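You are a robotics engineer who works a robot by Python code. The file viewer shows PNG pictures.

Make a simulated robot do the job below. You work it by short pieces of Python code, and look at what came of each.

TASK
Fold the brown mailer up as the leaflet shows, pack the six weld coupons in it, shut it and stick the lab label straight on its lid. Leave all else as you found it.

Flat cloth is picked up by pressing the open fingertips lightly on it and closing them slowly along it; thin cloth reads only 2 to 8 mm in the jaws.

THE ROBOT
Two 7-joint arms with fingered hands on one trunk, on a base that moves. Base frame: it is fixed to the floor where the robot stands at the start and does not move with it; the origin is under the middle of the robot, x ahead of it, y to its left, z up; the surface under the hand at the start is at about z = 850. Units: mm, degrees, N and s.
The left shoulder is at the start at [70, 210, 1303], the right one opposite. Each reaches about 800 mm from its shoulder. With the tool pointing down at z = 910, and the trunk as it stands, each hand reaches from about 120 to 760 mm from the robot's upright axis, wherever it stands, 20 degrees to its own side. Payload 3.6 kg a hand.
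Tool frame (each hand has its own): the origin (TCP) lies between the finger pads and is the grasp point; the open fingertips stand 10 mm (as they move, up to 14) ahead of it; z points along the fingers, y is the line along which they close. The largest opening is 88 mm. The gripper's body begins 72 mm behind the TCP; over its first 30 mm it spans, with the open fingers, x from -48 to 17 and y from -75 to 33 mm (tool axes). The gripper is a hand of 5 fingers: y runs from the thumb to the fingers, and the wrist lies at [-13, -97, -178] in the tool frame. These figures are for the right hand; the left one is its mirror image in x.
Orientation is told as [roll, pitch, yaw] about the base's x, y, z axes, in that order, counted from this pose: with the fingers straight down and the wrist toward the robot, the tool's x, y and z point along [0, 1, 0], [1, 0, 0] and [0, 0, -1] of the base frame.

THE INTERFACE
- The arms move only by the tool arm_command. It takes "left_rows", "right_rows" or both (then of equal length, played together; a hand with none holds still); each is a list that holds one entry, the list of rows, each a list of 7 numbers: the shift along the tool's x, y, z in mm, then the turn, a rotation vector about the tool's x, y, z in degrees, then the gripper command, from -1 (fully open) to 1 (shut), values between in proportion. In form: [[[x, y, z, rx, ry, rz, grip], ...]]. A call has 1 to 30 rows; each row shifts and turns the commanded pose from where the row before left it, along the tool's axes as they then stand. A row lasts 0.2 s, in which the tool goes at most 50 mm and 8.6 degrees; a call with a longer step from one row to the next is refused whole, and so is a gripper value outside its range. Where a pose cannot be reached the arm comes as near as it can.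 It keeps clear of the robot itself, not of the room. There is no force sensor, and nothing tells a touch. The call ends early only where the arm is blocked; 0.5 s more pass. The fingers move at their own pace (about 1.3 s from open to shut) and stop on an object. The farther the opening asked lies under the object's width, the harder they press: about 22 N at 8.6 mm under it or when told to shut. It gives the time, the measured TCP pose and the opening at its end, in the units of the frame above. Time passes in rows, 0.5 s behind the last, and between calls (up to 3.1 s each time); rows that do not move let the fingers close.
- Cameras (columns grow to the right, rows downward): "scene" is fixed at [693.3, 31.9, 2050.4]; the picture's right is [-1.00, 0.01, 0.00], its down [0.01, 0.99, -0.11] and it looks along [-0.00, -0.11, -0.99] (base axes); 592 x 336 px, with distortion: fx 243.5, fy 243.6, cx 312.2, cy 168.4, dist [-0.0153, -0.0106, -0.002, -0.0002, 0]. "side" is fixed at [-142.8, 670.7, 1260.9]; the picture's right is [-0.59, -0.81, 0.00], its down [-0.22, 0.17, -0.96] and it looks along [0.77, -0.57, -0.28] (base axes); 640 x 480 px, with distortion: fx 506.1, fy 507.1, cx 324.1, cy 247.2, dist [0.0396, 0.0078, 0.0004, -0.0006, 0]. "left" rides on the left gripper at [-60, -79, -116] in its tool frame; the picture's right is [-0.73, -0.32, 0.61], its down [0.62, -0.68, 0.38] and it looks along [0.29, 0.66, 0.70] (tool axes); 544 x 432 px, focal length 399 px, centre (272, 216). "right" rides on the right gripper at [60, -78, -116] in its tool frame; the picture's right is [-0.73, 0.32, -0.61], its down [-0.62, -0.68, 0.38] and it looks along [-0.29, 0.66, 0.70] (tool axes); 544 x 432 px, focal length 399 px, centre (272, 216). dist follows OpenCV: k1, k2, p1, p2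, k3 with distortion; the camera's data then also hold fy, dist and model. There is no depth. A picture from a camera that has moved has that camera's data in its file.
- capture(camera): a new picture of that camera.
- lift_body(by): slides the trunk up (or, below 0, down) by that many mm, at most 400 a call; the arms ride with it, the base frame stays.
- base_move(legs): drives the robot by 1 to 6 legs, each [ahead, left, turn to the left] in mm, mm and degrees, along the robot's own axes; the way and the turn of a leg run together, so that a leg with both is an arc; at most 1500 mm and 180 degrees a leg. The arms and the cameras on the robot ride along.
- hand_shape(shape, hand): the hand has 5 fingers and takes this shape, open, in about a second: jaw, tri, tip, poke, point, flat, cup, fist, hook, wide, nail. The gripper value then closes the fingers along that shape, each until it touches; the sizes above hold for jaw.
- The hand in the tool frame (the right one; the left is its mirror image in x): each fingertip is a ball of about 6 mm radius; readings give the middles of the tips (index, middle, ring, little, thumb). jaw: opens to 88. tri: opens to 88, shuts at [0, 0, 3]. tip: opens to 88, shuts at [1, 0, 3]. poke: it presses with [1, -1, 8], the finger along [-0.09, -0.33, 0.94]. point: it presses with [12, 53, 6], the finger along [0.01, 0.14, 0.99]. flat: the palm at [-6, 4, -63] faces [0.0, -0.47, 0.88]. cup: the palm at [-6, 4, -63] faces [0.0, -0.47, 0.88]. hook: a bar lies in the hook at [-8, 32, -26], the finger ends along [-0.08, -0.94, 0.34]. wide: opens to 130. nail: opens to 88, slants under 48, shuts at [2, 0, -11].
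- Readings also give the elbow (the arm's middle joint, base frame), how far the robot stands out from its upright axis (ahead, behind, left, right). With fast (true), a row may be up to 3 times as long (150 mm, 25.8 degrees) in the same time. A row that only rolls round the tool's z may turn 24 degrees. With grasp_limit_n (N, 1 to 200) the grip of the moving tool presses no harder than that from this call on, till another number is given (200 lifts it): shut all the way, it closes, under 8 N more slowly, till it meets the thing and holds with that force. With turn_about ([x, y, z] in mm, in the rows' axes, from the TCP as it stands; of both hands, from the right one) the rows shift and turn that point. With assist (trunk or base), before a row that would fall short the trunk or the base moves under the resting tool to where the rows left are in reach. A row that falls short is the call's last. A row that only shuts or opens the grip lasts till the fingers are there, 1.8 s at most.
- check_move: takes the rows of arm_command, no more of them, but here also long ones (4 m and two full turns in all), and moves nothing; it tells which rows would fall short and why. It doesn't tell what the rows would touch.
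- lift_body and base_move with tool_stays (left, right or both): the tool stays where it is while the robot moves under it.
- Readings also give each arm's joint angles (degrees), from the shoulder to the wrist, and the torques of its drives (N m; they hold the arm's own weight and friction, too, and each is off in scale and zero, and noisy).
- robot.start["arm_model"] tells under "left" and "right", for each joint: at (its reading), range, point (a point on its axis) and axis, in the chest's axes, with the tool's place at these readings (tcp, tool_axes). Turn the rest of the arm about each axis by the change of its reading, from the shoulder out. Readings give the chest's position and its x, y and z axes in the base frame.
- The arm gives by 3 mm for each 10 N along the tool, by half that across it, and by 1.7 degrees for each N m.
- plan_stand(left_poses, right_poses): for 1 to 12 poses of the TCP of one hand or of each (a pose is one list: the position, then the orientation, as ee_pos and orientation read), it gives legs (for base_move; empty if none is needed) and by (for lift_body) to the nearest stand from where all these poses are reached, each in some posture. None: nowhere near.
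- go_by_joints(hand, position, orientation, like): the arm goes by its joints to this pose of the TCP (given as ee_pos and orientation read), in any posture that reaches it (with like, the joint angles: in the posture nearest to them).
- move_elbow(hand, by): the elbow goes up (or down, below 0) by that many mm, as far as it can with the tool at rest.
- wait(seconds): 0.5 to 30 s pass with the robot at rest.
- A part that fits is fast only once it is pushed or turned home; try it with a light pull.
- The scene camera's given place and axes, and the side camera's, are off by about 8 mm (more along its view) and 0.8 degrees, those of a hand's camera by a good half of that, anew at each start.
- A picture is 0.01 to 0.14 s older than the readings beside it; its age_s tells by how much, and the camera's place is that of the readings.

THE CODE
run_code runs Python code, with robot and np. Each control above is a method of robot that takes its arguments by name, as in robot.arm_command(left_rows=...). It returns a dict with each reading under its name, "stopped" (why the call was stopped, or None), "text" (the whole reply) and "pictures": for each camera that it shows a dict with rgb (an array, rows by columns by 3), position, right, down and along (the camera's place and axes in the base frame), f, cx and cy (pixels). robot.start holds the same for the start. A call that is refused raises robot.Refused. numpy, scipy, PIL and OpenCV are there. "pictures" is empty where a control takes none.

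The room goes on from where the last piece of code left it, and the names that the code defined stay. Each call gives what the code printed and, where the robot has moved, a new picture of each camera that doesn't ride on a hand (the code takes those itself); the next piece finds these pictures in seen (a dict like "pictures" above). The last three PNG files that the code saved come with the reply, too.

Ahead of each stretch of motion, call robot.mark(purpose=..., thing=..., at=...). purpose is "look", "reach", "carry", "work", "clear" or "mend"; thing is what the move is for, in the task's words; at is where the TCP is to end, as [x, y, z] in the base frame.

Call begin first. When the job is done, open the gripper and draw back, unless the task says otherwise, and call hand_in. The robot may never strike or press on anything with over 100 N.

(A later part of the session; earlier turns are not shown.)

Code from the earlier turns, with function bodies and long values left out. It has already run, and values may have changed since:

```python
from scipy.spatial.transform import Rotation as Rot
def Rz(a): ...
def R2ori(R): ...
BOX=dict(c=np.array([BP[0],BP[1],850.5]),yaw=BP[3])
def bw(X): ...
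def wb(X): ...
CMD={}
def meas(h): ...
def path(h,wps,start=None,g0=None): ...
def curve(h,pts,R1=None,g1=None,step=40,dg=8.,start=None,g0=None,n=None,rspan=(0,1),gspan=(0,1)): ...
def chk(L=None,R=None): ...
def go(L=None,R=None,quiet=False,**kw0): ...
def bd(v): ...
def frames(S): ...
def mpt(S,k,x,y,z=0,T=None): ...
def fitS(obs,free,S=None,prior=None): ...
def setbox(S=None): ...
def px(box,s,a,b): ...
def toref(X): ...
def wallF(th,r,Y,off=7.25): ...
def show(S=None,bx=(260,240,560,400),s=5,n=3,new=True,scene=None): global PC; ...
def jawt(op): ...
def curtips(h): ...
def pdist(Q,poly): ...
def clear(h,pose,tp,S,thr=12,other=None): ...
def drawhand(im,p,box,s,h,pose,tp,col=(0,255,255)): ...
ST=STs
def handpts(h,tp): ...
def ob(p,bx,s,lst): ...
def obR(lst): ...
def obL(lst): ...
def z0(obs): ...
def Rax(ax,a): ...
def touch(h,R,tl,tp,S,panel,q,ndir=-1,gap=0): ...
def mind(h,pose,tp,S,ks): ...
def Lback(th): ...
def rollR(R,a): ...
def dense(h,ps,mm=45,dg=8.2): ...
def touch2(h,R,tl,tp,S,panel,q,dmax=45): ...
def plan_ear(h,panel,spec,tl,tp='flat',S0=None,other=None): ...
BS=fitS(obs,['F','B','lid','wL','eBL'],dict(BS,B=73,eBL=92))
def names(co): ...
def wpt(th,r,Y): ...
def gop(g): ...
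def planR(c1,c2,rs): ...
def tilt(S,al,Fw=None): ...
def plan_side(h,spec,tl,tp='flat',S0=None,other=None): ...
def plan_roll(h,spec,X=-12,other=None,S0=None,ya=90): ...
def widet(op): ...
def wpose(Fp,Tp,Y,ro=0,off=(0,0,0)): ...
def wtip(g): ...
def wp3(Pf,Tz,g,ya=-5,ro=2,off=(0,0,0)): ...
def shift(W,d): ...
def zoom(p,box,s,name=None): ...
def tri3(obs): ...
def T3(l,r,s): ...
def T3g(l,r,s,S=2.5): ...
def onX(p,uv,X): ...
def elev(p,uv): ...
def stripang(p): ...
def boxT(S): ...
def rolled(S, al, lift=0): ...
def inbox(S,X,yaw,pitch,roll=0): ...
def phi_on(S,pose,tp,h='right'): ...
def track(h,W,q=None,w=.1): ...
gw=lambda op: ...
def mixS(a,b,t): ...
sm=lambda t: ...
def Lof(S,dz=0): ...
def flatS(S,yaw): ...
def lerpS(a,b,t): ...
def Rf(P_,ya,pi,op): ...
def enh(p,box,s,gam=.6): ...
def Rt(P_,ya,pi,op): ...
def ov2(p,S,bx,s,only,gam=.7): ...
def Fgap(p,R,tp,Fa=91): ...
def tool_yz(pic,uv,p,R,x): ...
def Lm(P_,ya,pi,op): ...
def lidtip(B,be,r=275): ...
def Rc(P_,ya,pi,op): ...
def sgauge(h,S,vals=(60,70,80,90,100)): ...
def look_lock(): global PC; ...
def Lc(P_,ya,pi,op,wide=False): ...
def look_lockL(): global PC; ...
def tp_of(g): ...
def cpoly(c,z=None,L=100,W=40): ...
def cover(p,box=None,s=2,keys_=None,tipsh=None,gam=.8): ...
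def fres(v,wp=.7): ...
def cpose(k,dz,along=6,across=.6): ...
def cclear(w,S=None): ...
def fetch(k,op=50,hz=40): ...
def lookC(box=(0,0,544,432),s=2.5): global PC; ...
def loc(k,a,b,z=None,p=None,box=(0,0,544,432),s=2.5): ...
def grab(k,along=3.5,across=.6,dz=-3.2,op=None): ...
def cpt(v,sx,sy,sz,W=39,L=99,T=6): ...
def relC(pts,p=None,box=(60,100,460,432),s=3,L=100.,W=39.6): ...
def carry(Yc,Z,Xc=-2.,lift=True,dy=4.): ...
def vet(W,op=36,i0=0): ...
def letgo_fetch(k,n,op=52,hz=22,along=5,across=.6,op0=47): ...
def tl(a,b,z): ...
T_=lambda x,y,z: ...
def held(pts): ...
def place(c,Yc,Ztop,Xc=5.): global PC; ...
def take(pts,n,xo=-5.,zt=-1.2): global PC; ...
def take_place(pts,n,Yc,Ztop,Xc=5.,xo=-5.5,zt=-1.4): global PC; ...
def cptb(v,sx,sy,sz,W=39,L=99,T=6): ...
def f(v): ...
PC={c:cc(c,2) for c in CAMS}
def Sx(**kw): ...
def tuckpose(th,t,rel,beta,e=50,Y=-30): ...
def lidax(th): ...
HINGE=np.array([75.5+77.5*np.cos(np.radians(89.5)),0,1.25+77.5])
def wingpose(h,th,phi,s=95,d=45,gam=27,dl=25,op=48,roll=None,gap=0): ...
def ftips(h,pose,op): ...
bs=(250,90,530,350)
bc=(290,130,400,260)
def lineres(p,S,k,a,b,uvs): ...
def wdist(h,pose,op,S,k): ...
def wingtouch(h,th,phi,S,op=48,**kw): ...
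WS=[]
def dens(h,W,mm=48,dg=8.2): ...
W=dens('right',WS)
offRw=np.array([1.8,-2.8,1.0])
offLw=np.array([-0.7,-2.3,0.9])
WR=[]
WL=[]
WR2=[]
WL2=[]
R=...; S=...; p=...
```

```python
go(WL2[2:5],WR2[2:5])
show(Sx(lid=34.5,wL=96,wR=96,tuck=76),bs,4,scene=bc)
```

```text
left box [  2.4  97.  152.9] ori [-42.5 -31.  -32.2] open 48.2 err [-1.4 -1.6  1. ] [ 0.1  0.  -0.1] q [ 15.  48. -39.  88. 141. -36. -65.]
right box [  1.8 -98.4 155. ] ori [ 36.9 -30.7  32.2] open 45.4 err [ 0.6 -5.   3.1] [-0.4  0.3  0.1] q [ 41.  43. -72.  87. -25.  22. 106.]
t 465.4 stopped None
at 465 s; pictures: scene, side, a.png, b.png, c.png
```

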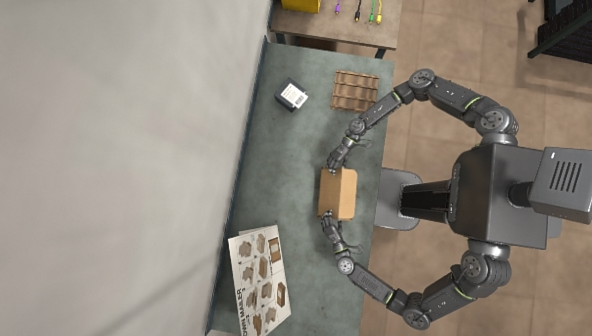

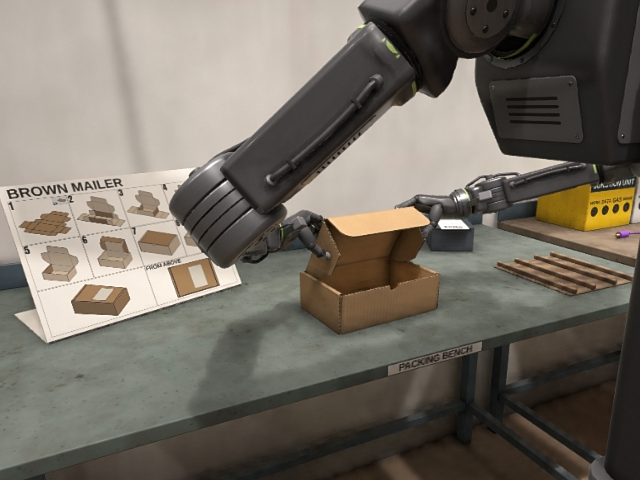

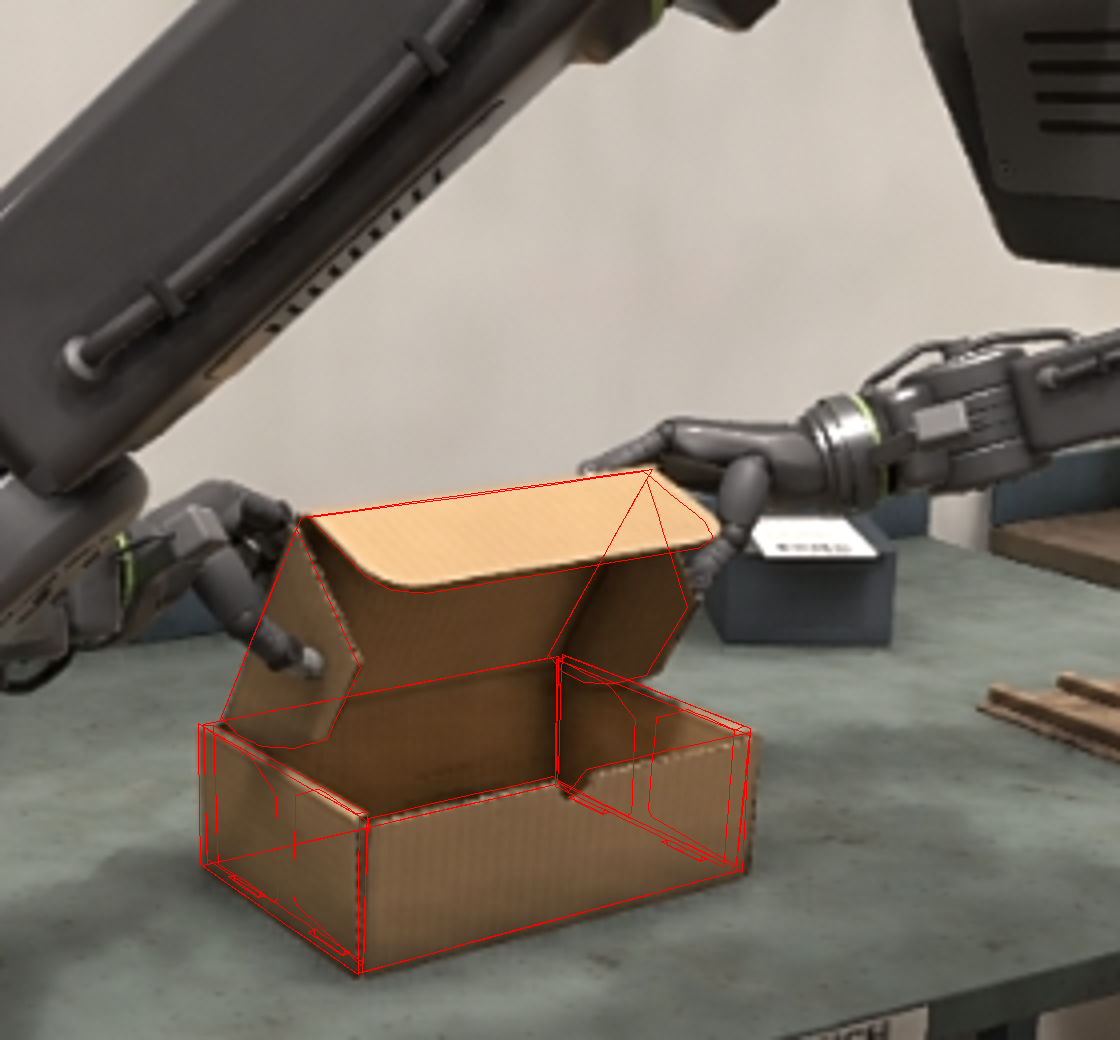

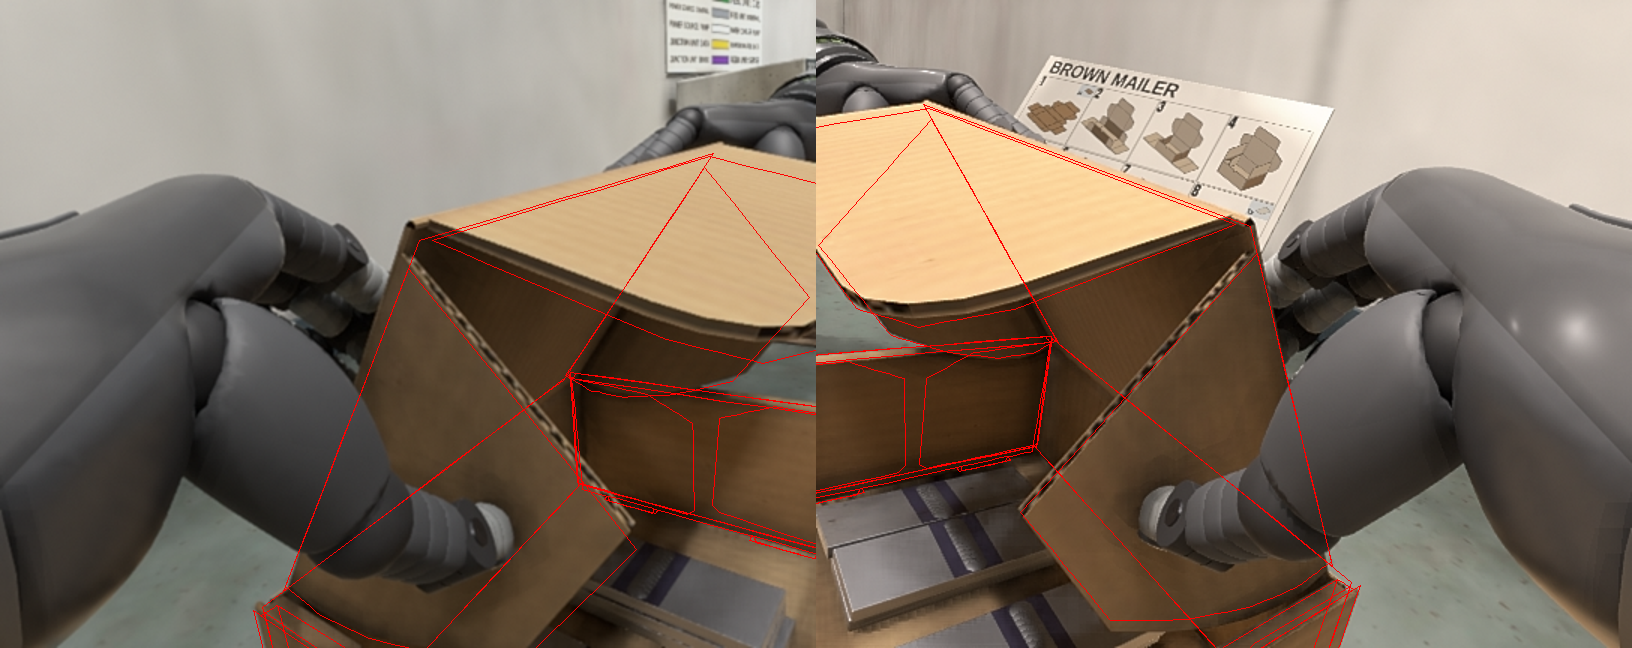

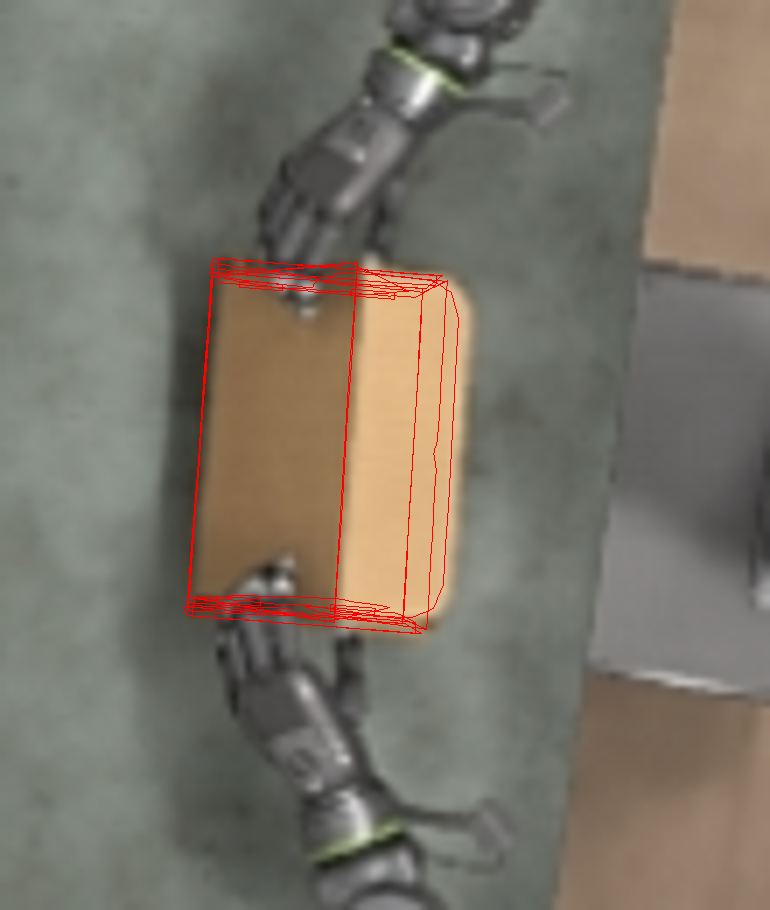

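```python
go(WL2[5:],shift(WR2[5:],(0,2,-1)))
print(ST['left_elbow'],ST['right_elbow'])
show(Sx(lid=53,wL=96,wR=96,tuck=76),bs,4,scene=bc)
```

```text
left box [-19.6  97.4 128.1] ori [-30.2 -45.9 -40.9] open 48.1 err [-1.8 -1.2  2. ] [ 0.   0.3 -0.1] q [  4.  40. -26.  85. 143. -44. -91.]
right box [-19.4 -94.5 126.8] ori [ 26.2 -45.9  40.6] open 45.2 err [ 1.  -3.1  1.8] [-0.   0.3 -0.1] q [ 23.  37. -55.  83. -24.  33.  78.]
t 466.6 stopped None
[290.3, 414.6, 1118.0] [221.6, -360.8, 1132.2]
at 467 s; pictures: scene, side, a.png, b.png, c.png
```

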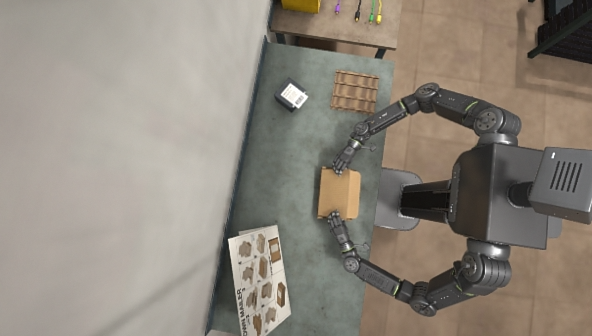

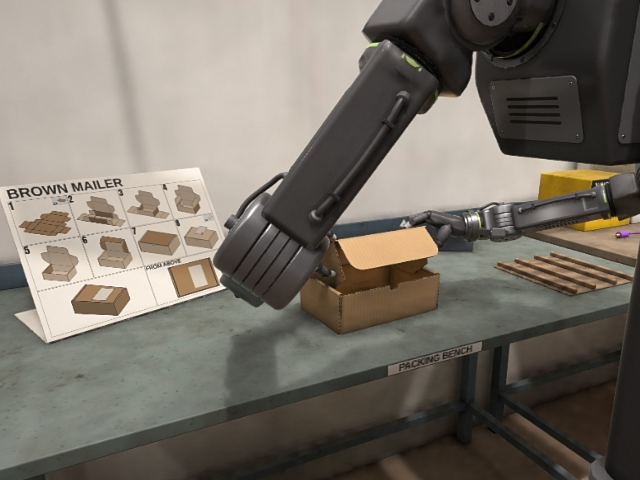

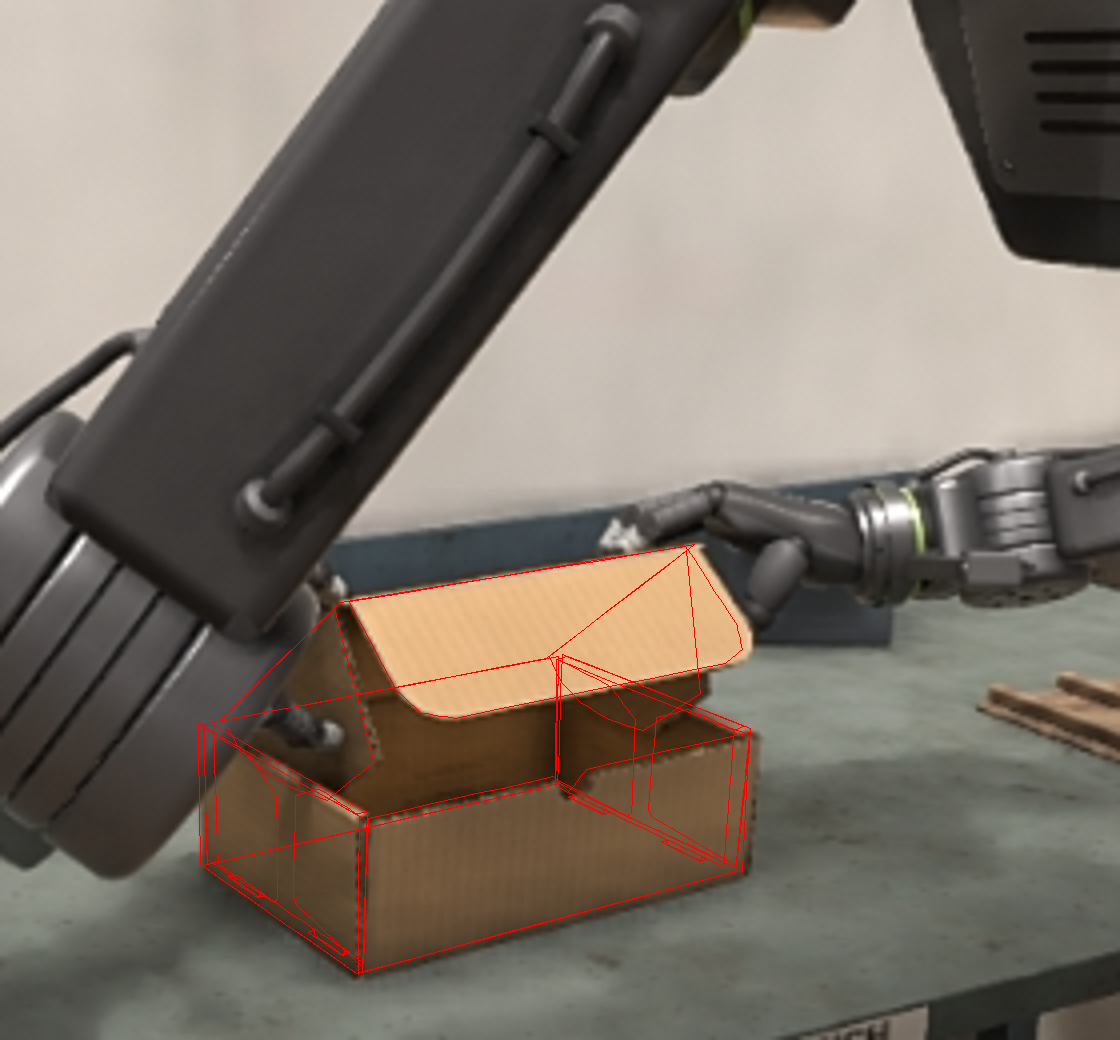

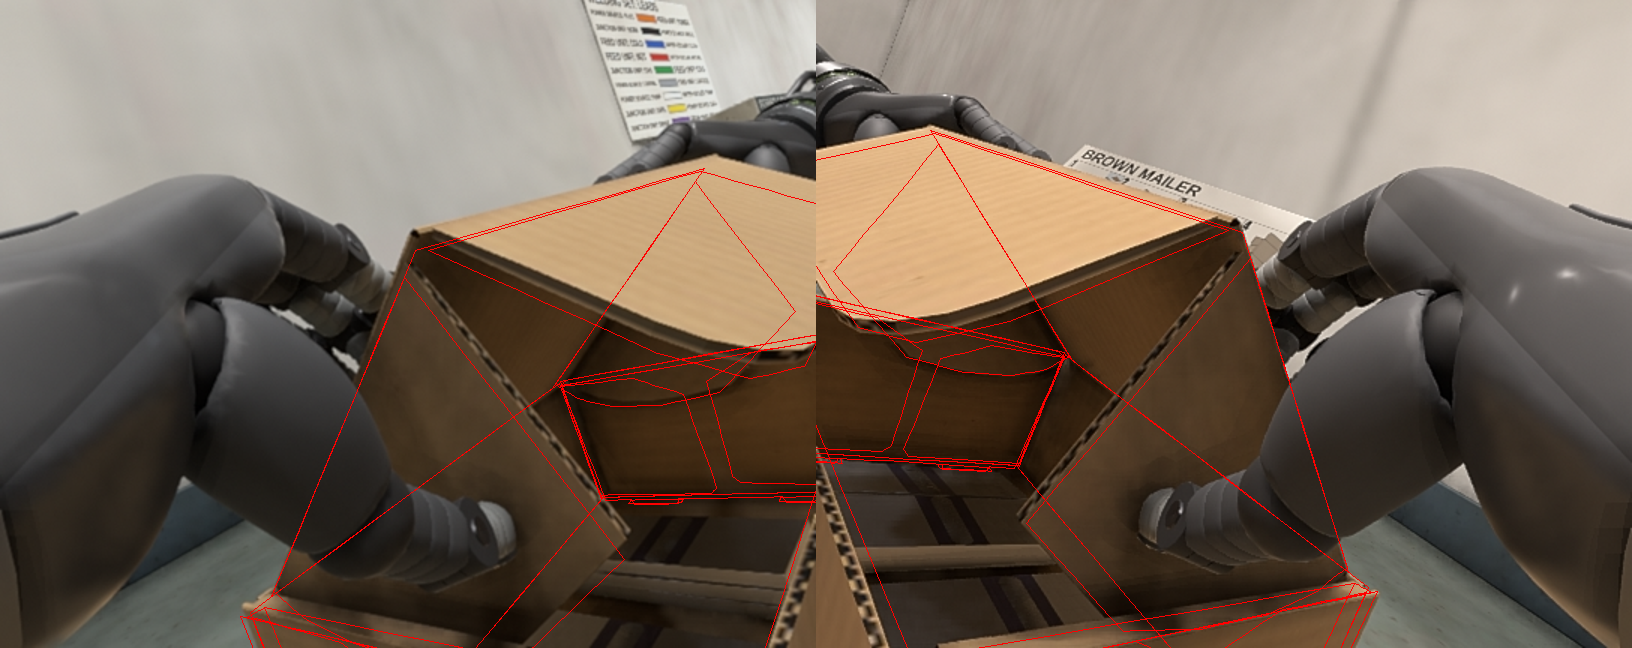

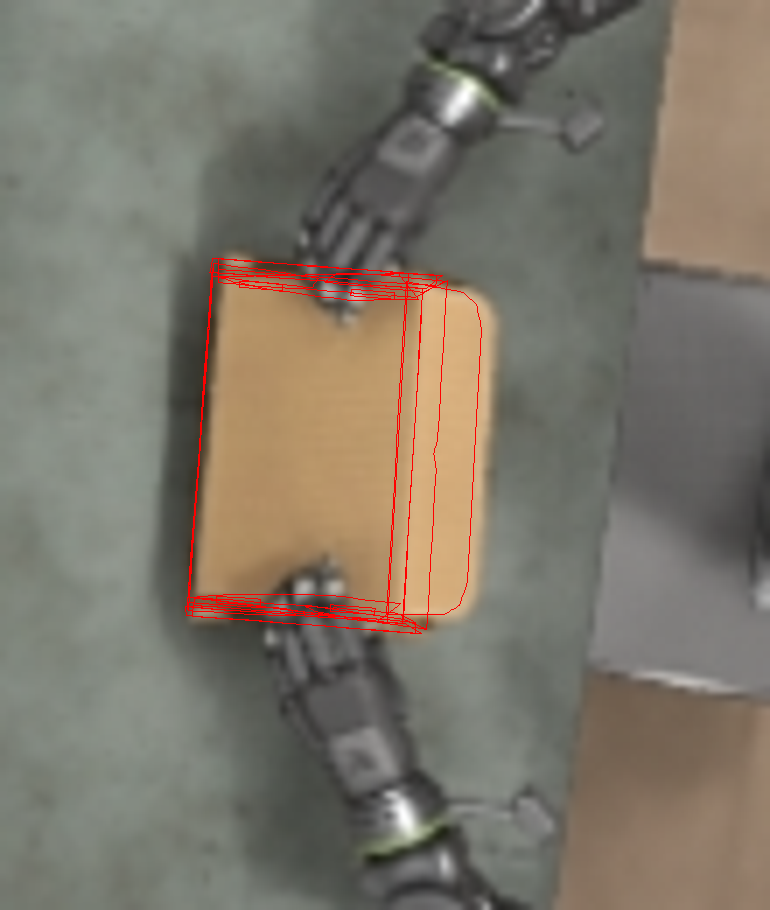

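```python
o=z0(ob(PC['side'],bs,4,[('lid',(302,-106),700,545),('F',(-75.5,115,-1.25),364,976),('F',(-75.5,-115,-1.25),749,873),('F',(-153,-115,-1.25),759,736),('F',(-153,115,-1.25),369,824),('oL',(77,118,-1.25),206,868),('wR',(271.5,-175.3),708,694)])
 +obR([('lid',(302,-106,0),1236,222),('lid',(302,106,0),932,127),('wR',(271.5,-175.3),1023,515)])+obL([('lid',(302,106,0),415,233),('lid',(302,-106,0),714,157),('wL',(271.5,175.3),627,535)]))
S1=fitS(o,['x','y','yaw','lid','wL','wR','F'],Sx(tuck=76,lid=52,wL=96,wR=96))
for t in (70,72,74,76): 
    S=dict(S1,tuck=t); print(t,np.round(lineres(PC['side'],S,'tuck',(372,80,0),(372,-80,0),[px(bs,4,460,717),px(bs,4,730,665)]),1),np.round(lineres(PC['scene'],S,'tuck',(372,80,0),(372,-80,0),[px(bc,7,481,580),px(bc,7,497,330)]),1))
show(dict(S1,tuck=74),bs,4,new=False,scene=bc)
```

```text
{'x': np.float64(48.0), 'y': np.float64(32.9), 'yaw': np.float64(3.8), 'lid': np.float64(52.0), 'wL': np.float64(98.9), 'wR': np.float64(95.5), 'F': np.float64(86.7)} res [ 0.1 -0.9  0.4 -0.5 -1.1  0.6  0.  -0.1  0.7 -1.  -0.3 -0.8  0.1 -0.8  2.4 -2.7  0.9 -0.3 -6.8  0.5 -0.6  5.1 -2.   2.6  3.1  0.4]
70 [3.7 3.5] [0.4 0.1]
72 [2.9 2.8] [0.8 0.5]
74 [2.1 2. ] [1.2 0.9]
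76 [1.4 1.4] [1.6 1.3]
at 467 s; pictures: a.png, b.png, c.png
```

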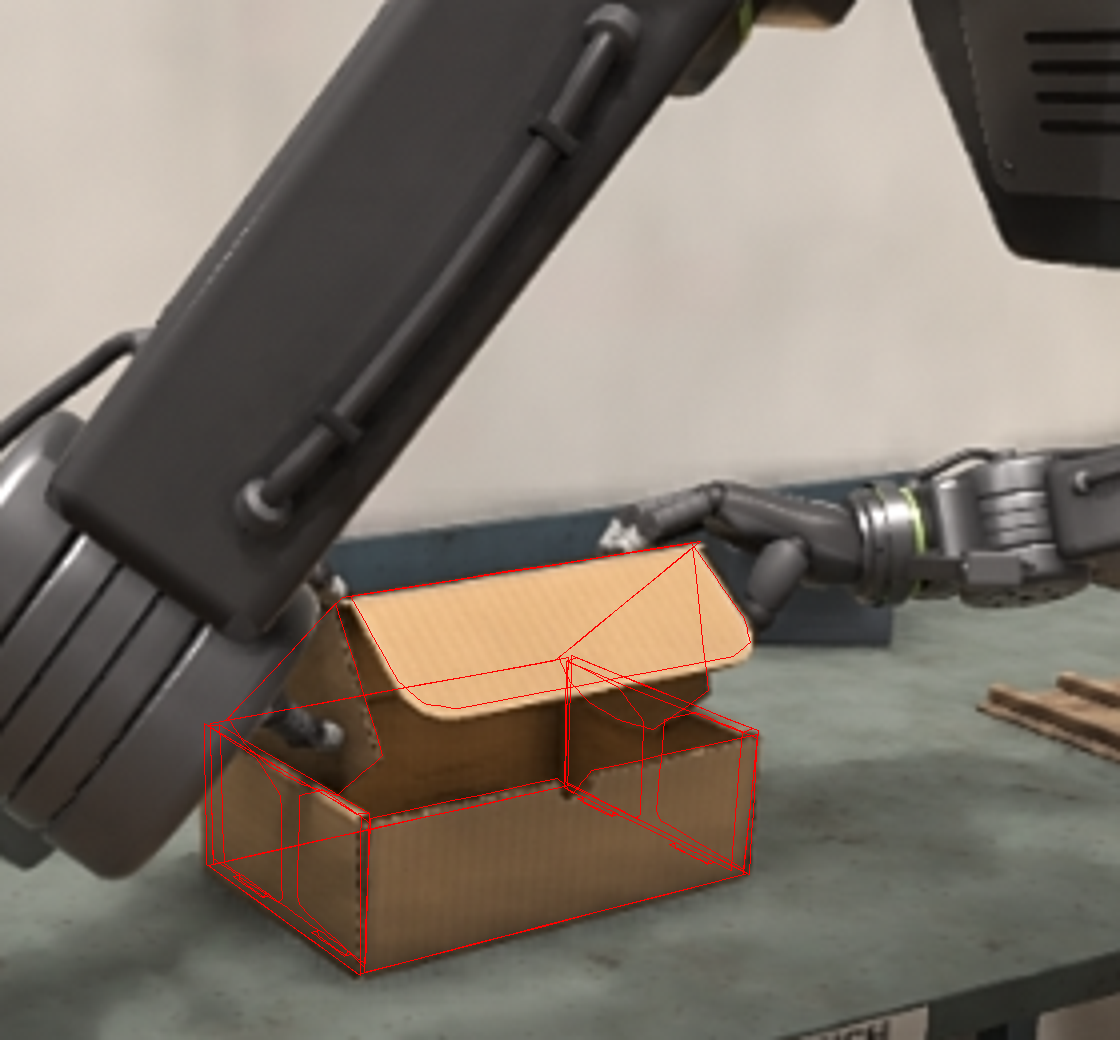

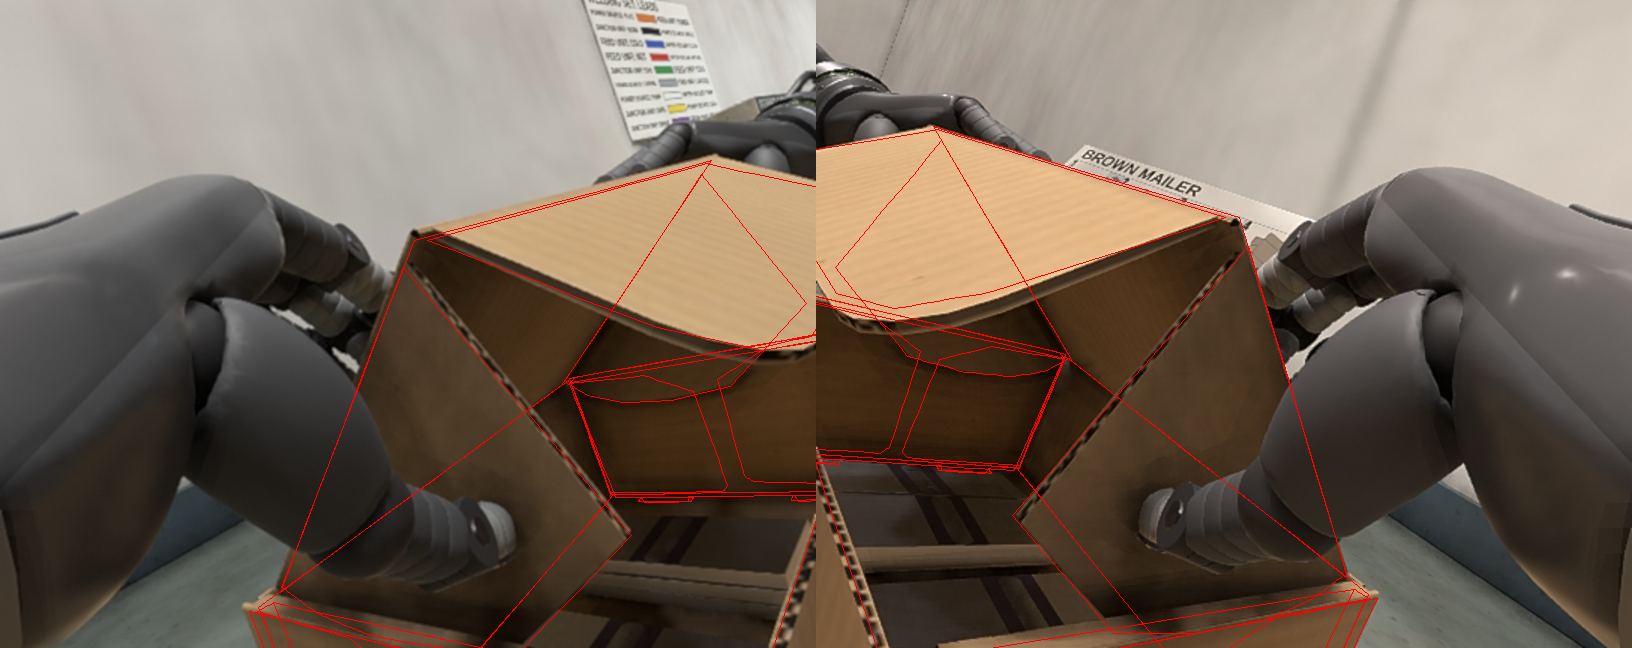

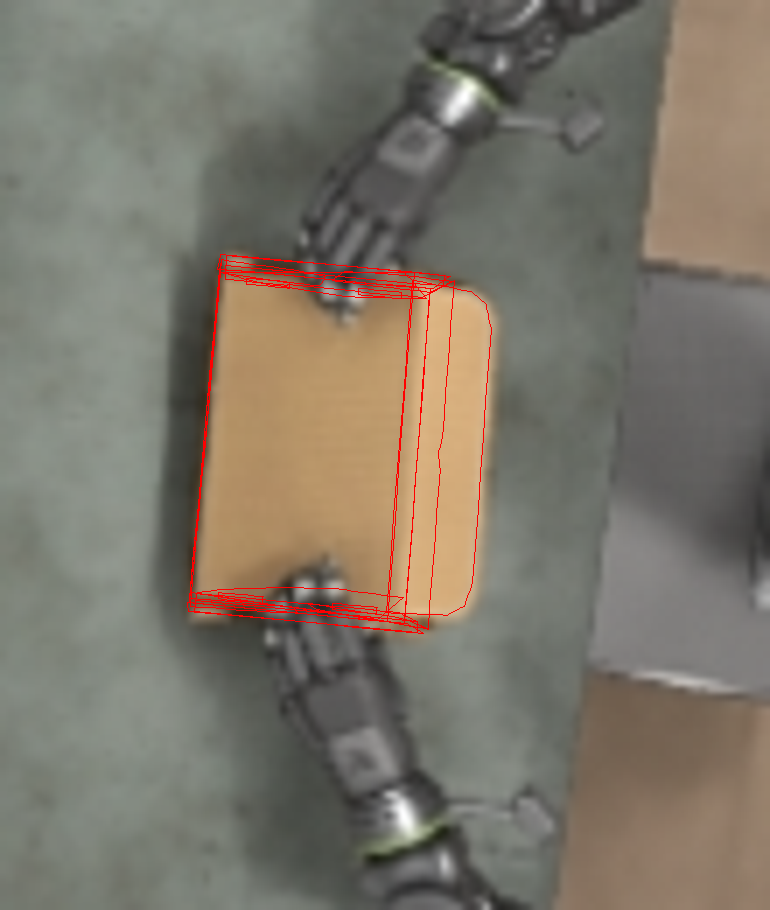

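```python
BS.update(x=47.4,y=33.7,yaw=4.0,lid=52.3,tuck=76,wL=97,wR=89,F=86.7); setbox(); print(BOX)
def cornerpose(th,t,e=36,op=46,gT=0,gF=0,Y=-18,beta=5):
    n,sv=lidax(th); T=np.radians(t); u=np.cos(T)*sv-np.sin(T)*n; m=np.sin(T)*sv+np.cos(T)*n
    P_=HINGE+148*sv+e*u+(7.25+gT)*m; P_[1]=Y
    tp=jawt(op); D=tp[0,1]-tp[4,1]; dn=7.25+gF-(P_-HINGE)@n; ds=-np.sqrt(D*D-dn*dn)
    y=(dn*n+ds*sv)/D; x=np.array([0,1.,0]); z=np.cross(x,y)
    R=Rz(BOX['yaw'])@np.c_[x,y,z]@Rot.from_euler('y',beta,degrees=True).as_matrix()
    return bw(P_)-R@tp[4],R
offRc=np.array([0.3,-3,2.])
p0=wb(CMD['right'][0]); pC,RC=cornerpose(51.8,76,gT=7,gF=7); pC=pC-bd(offRc)
WR=curve('right',[bw(p0+[-5,-45,25]),bw(p0+[-45,-30,105]),pC+bd([-15,-10,55]),pC],RC,gw(46),22,rspan=(.08,.85))
for w in WR: print(wb(w[0]),clear('right',(w[0]+bd(offRc),w[1]),jawt(46),BS,14,other=(meas('left'),jawt(48))))
WC=[]
for th,t,gF in [(52,84,4),(52,92,2),(52.5,99,1),(53.5,105,0),(57,107,0),(61,107,0),(65,107,0),(69,107,0)]:
    p,R=cornerpose(th,t,gF=gF,gT=-1); WC.append((p-bd(offRc),R,gw(46)))
    S=Sx(lid=th+.5,tuck=t); print(th,t,wb(p),R2ori(Rz(-BOX['yaw'])@R),wb(mpt(S,'tuck',372,0,-1.25)),clear('right',(p,R),jawt(46),S,14))
r=chk(None,WR+WC)
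for t in track('right',WR+WC)[::3]: print(t)
```

```text
{'c': array([593. ,  10.7, 850.5]), 'yaw': np.float64(-6.338597410646848)}
[ -18.6 -103.9  136. ] lid:index2 4,middle2 8,ring2 13 | wR:thumb2 5,middle2 11,index2 13
[ -24.3 -111.4  150.7] lid:index2 12 | wR:thumb2 12
[ -31.4 -112.5  166.6] 
[ -38.8 -107.5  181.6] 
[-45.7 -97.2 193.8] 
[-51.2 -82.7 201.9] 
[-55.  -66.  204.9] 
[-56.6 -48.8 202.5] 
[-56.  -33.2 194.7] 
[-53.5 -21.3 182.2] 
[-49.5 -15.2 166.4] lid:middle2 6,index2 7,ring2 7 | tuck:thumb2 7,index2 12,ring2 13
52 84 [-42.  -18.2 157.9] [  5.  -15.2   0. ] [-90.7   0.  119.7] lid:middle2 3,index2 4,ring2 4 | tuck:thumb2 -1,thumb1 13
52 92 [-38.5 -18.2 153.3] [  5.  -13.6  -0. ] [-83.2   0.  113.2] lid:middle2 1,index2 2,ring2 2 | tuck:thumb2 -1,thumb1 13
52.5 99 [-35.6 -18.2 148.8] [  5.  -13.1   0. ] [-76.2   0.  107. ] lid:middle2 0,index2 1,ring2 1 | tuck:thumb2 -1,thumb1 13
53.5 105 [-33.4 -18.2 143.8] [  5.  -12.4  -0. ] [-70.    0.  101.2] lid:middle2 -1,index2 -0,ring2 0 | tuck:thumb2 -1,thumb1 12
57 107 [-36.  -18.2 136.3] [  5.  -15.6   0. ] [-68.7  -0.   91.4] lid:middle2 -1,index2 -0,ring2 0 | tuck:thumb2 -1,thumb1 12
61 107 [-39.8 -18.2 128.3] [  5.  -19.6   0. ] [-69.3   0.   81.3] lid:middle2 -1,index2 -0,ring2 0 | tuck:thumb2 -1,thumb1 12
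65 107 [-42.9 -18.2 120.1] [  5.  -23.6   0. ] [-69.1   0.   71.2] lid:middle2 -1,index2 -0,ring2 0 | tuck:thumb2 -1,thumb1 12
69 107 [-45.5 -18.2 111.7] [  5.  -27.6  -0. ] [-68.2   0.   61. ] F:thumb2 13 | lid:middle2 -1,index2 -0,ring2 0 | tuck:thumb2 -1,thumb1 12
19 rows: every row is in reach
right fingertips at the last pose, as now bent (base frame): [[573.0, 0.0, 972.0], [570.0, -13.0, 971.0], [564.0, -27.0, 970.0], [559.0, -40.0, 979.0], [520.0, 0.0, 945.0]]
(array([ 23.,  40., -54.,  85., -24.,  31.,  79.]), np.float64(0.0), 50)
(array([ 33.,  54., -71., 116., -15., -14.,  85.]), np.float64(0.2), 28)
(array([ 39.,  41., -76., 129.,  -3., -62.,  78.]), np.float64(0.1), 15)
(array([ 10.,   7., -49., 119., -21., -81.,  46.]), np.float64(0.2), 0)
(array([  5.,   1., -43., 112., -24., -72.,  41.]), np.float64(0.1), 9)
(array([  2.,   0., -42., 109., -27., -65.,  40.]), np.float64(0.0), 16)
(array([ -5.,   4., -44., 105., -45., -49.,  55.]), np.float64(0.1), 27)
at 467 s; pictures: scene, side
```

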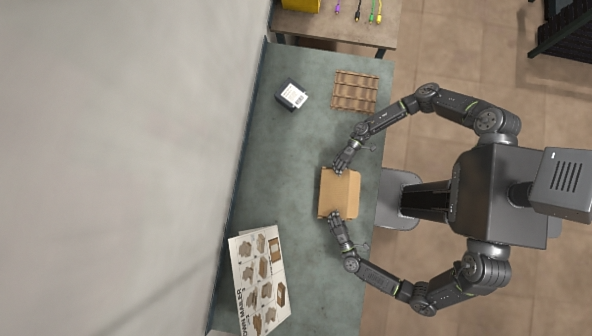

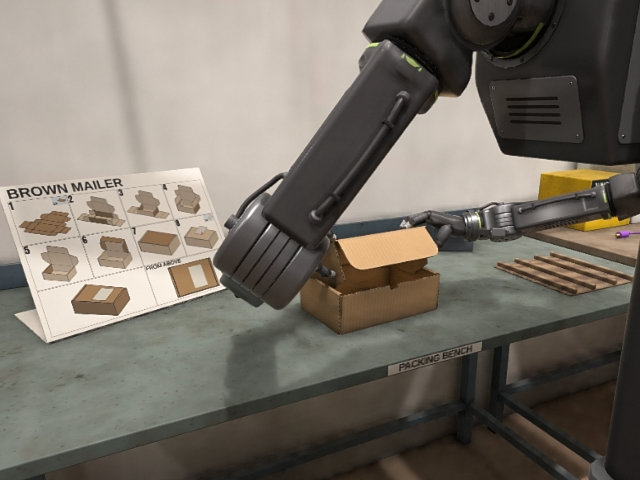

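```python
def cornerfit(th,t,gF=0,**kw):
    g=gF
    for i in range(4):
        p,R=cornerpose(th,t,gF=g,**kw); n,sv=lidax(th)
        d=min((x-HINGE)@n-7.25 for x in ftips('right',(p,R),kw.get('op',46))[:4]); g+=gF-d
    return p,R
pC,RC=cornerfit(51.8,76,gT=7,gF=7,beta=20); pC=pC-bd(offRc)
WR=curve('right',[bw(p0+[-5,-42,25]),bw(p0+[-45,-30,100]),pC+bd([-15,-10,48]),pC],RC,gw(46),22,rspan=(.08,.9))
for w in WR: print(wb(w[0]),clear('right',(w[0]+bd(offRc),w[1]),jawt(46),BS,14,other=(meas('left'),jawt(48))))
WC=[]
for th,t,gF in [(52,84,4),(52,92,2),(52.5,99,1),(53.5,105,0),(57,106,0),(61,106,0),(65,106,0),(69,106,0)]:
    p,R=cornerfit(th,t,gF=gF,gT=-1,beta=20); WC.append((p-bd(offRc),R,gw(46)))
    S=Sx(lid=th+.5,tuck=t); print(th,t,wb(p),R2ori(Rz(-BOX['yaw'])@R),wb(mpt(S,'tuck',372,0,-1.25)),clear('right',(p,R),jawt(46),S,14))
r=chk(None,WR+WC)
for t in track('right',WR+WC)[::3]: print(t)
```

```text
[ -19.7 -105.2  138.8] lid:index2 6,middle2 9 | wR:thumb2 6,middle2 12,index2 12
[ -27.4 -111.4  156.6] wR:thumb2 12
[ -36.4 -108.7  174.7] tuck:thumb2 13
[-45.1 -98.  189.7] tuck:thumb2 14
[-51.9 -81.3 199.2] 
[-56.1 -61.5 201.9] 
[-57.3 -41.5 197.6] 
[-55.2 -24.8 186.1] 
[-50.3 -15.7 168.7] lid:ring2 7,middle2 8,index2 11 | tuck:thumb2 7,index2 12,middle2 13
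52 84 [-42.9 -18.7 160.1] [ 20. -20.   0.] [-90.7   0.  119.7] lid:ring2 4,middle2 5,index2 7 | tuck:thumb2 -1,thumb1 12
52 92 [-39.3 -18.7 155.5] [ 20.  -18.5   0. ] [-83.2   0.  113.2] lid:ring2 2,middle2 3,index2 6 | tuck:thumb2 -1,thumb1 13
52.5 99 [-36.4 -18.7 151.1] [ 20. -18.   0.] [-76.2   0.  107. ] lid:ring2 1,middle2 2,index2 5 | tuck:thumb2 -1,thumb1 12
53.5 105 [-34.2 -18.7 146.1] [ 20.  -17.3   0. ] [-70.    0.  101.2] lid:ring2 0,middle2 1,index2 4 | tuck:thumb2 -1,thumb1 12
57 106 [-37.5 -18.7 138.9] [ 20.  -20.7   0. ] [-69.9  -0.   91.8] lid:ring2 0,middle2 1,index2 4 | tuck:thumb2 -1,thumb1 12
61 106 [-41.5 -18.7 130.8] [ 20.  -24.7   0. ] [-70.5   0.   81.6] lid:ring2 0,middle2 1,index2 4 | tuck:thumb2 -1,thumb1 12
65 106 [-44.8 -18.7 122.5] [ 20.  -28.7   0. ] [-70.3   0.   71.4] lid:ring2 0,middle2 1,index2 4 | tuck:thumb2 -1,thumb1 12
69 106 [-47.6 -18.7 114. ] [ 20.  -32.7   0. ] [-69.4  -0.   61.2] F:thumb2 12 | lid:ring2 0,middle2 1,index2 4 | tuck:thumb2 -1,thumb1 12
17 rows: every row is in reach
right fingertips at the last pose, as now bent (base frame): [[569.0, 0.0, 978.0], [568.0, -12.0, 974.0], [565.0, -26.0, 969.0], [561.0, -41.0, 975.0], [520.0, 1.0, 945.0]]
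(array([ 22.,  40., -54.,  87., -23.,  29.,  80.]), np.float64(0.0), 52)
(array([ 27.,  52., -65., 117., -15., -14.,  86.]), np.float64(0.2), 27)
(array([ 29.,  37., -70., 126., -10., -57.,  82.]), np.float64(0.1), 18)
(array([ 26.,  27., -69., 116., -16., -63.,  82.]), np.float64(0.0), 18)
(array([ 26.,  25., -67., 113., -12., -61.,  80.]), np.float64(0.0), 20)
(array([ 17.,  25., -67., 109., -36., -51.,  88.]), np.float64(0.1), 30)
at 467 s; pictures: scene, side
```

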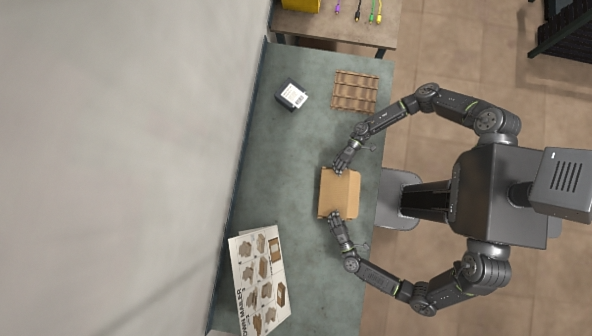

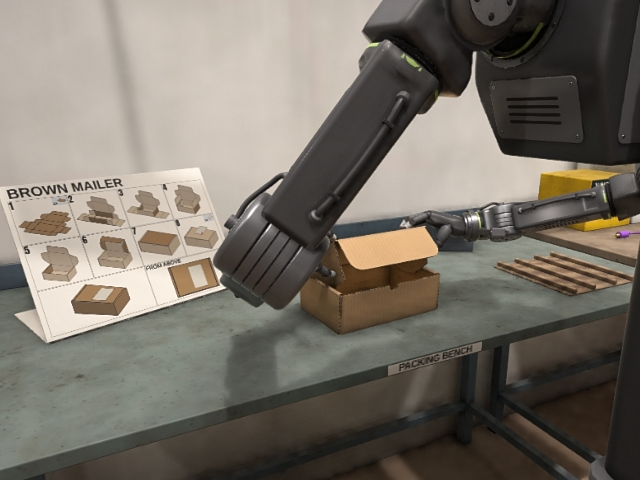

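```python
robot.mark(purpose='reach',thing="mailer's tuck flap",at=[float(v) for v in pC])
go(None,dens('right',WR),quiet=True)
robot.mark(purpose='work',thing="mailer's tuck flap",at=[float(v) for v in WC[-1][0]])
go(None,WC[:4]); print(np.array(ST['right_fingertips']))
show(Sx(lid=54,tuck=105),bs,4,scene=bc)
```

```text
left box [-18.2  98.1 127.7] ori [-30.1 -46.  -40.2] open 49.8 err [-2.7 -1.   1.6] [ 0.   0.1 -0.1] q [  4.  40. -26.  85. 143. -44. -91.]
right box [-35.8 -18.6 147.3] ori [ 19.9 -16.7   0.2] open 47.5 err [-1.3 -2.9  3.2] [-0.1  0.6  0.2] q [ 35.  29. -77. 114. -10. -63.  89.]
t 470.2 stopped None
[[  4.5  28.9   3.8]
 [ -9.5  29.1   2.8]
 [-23.   29.4   1.2]
 [-36.   30.8  -9.4]
 [ -0.2 -31.3   3. ]]
at 470 s; pictures: scene, side, a.png, b.png, c.png
```

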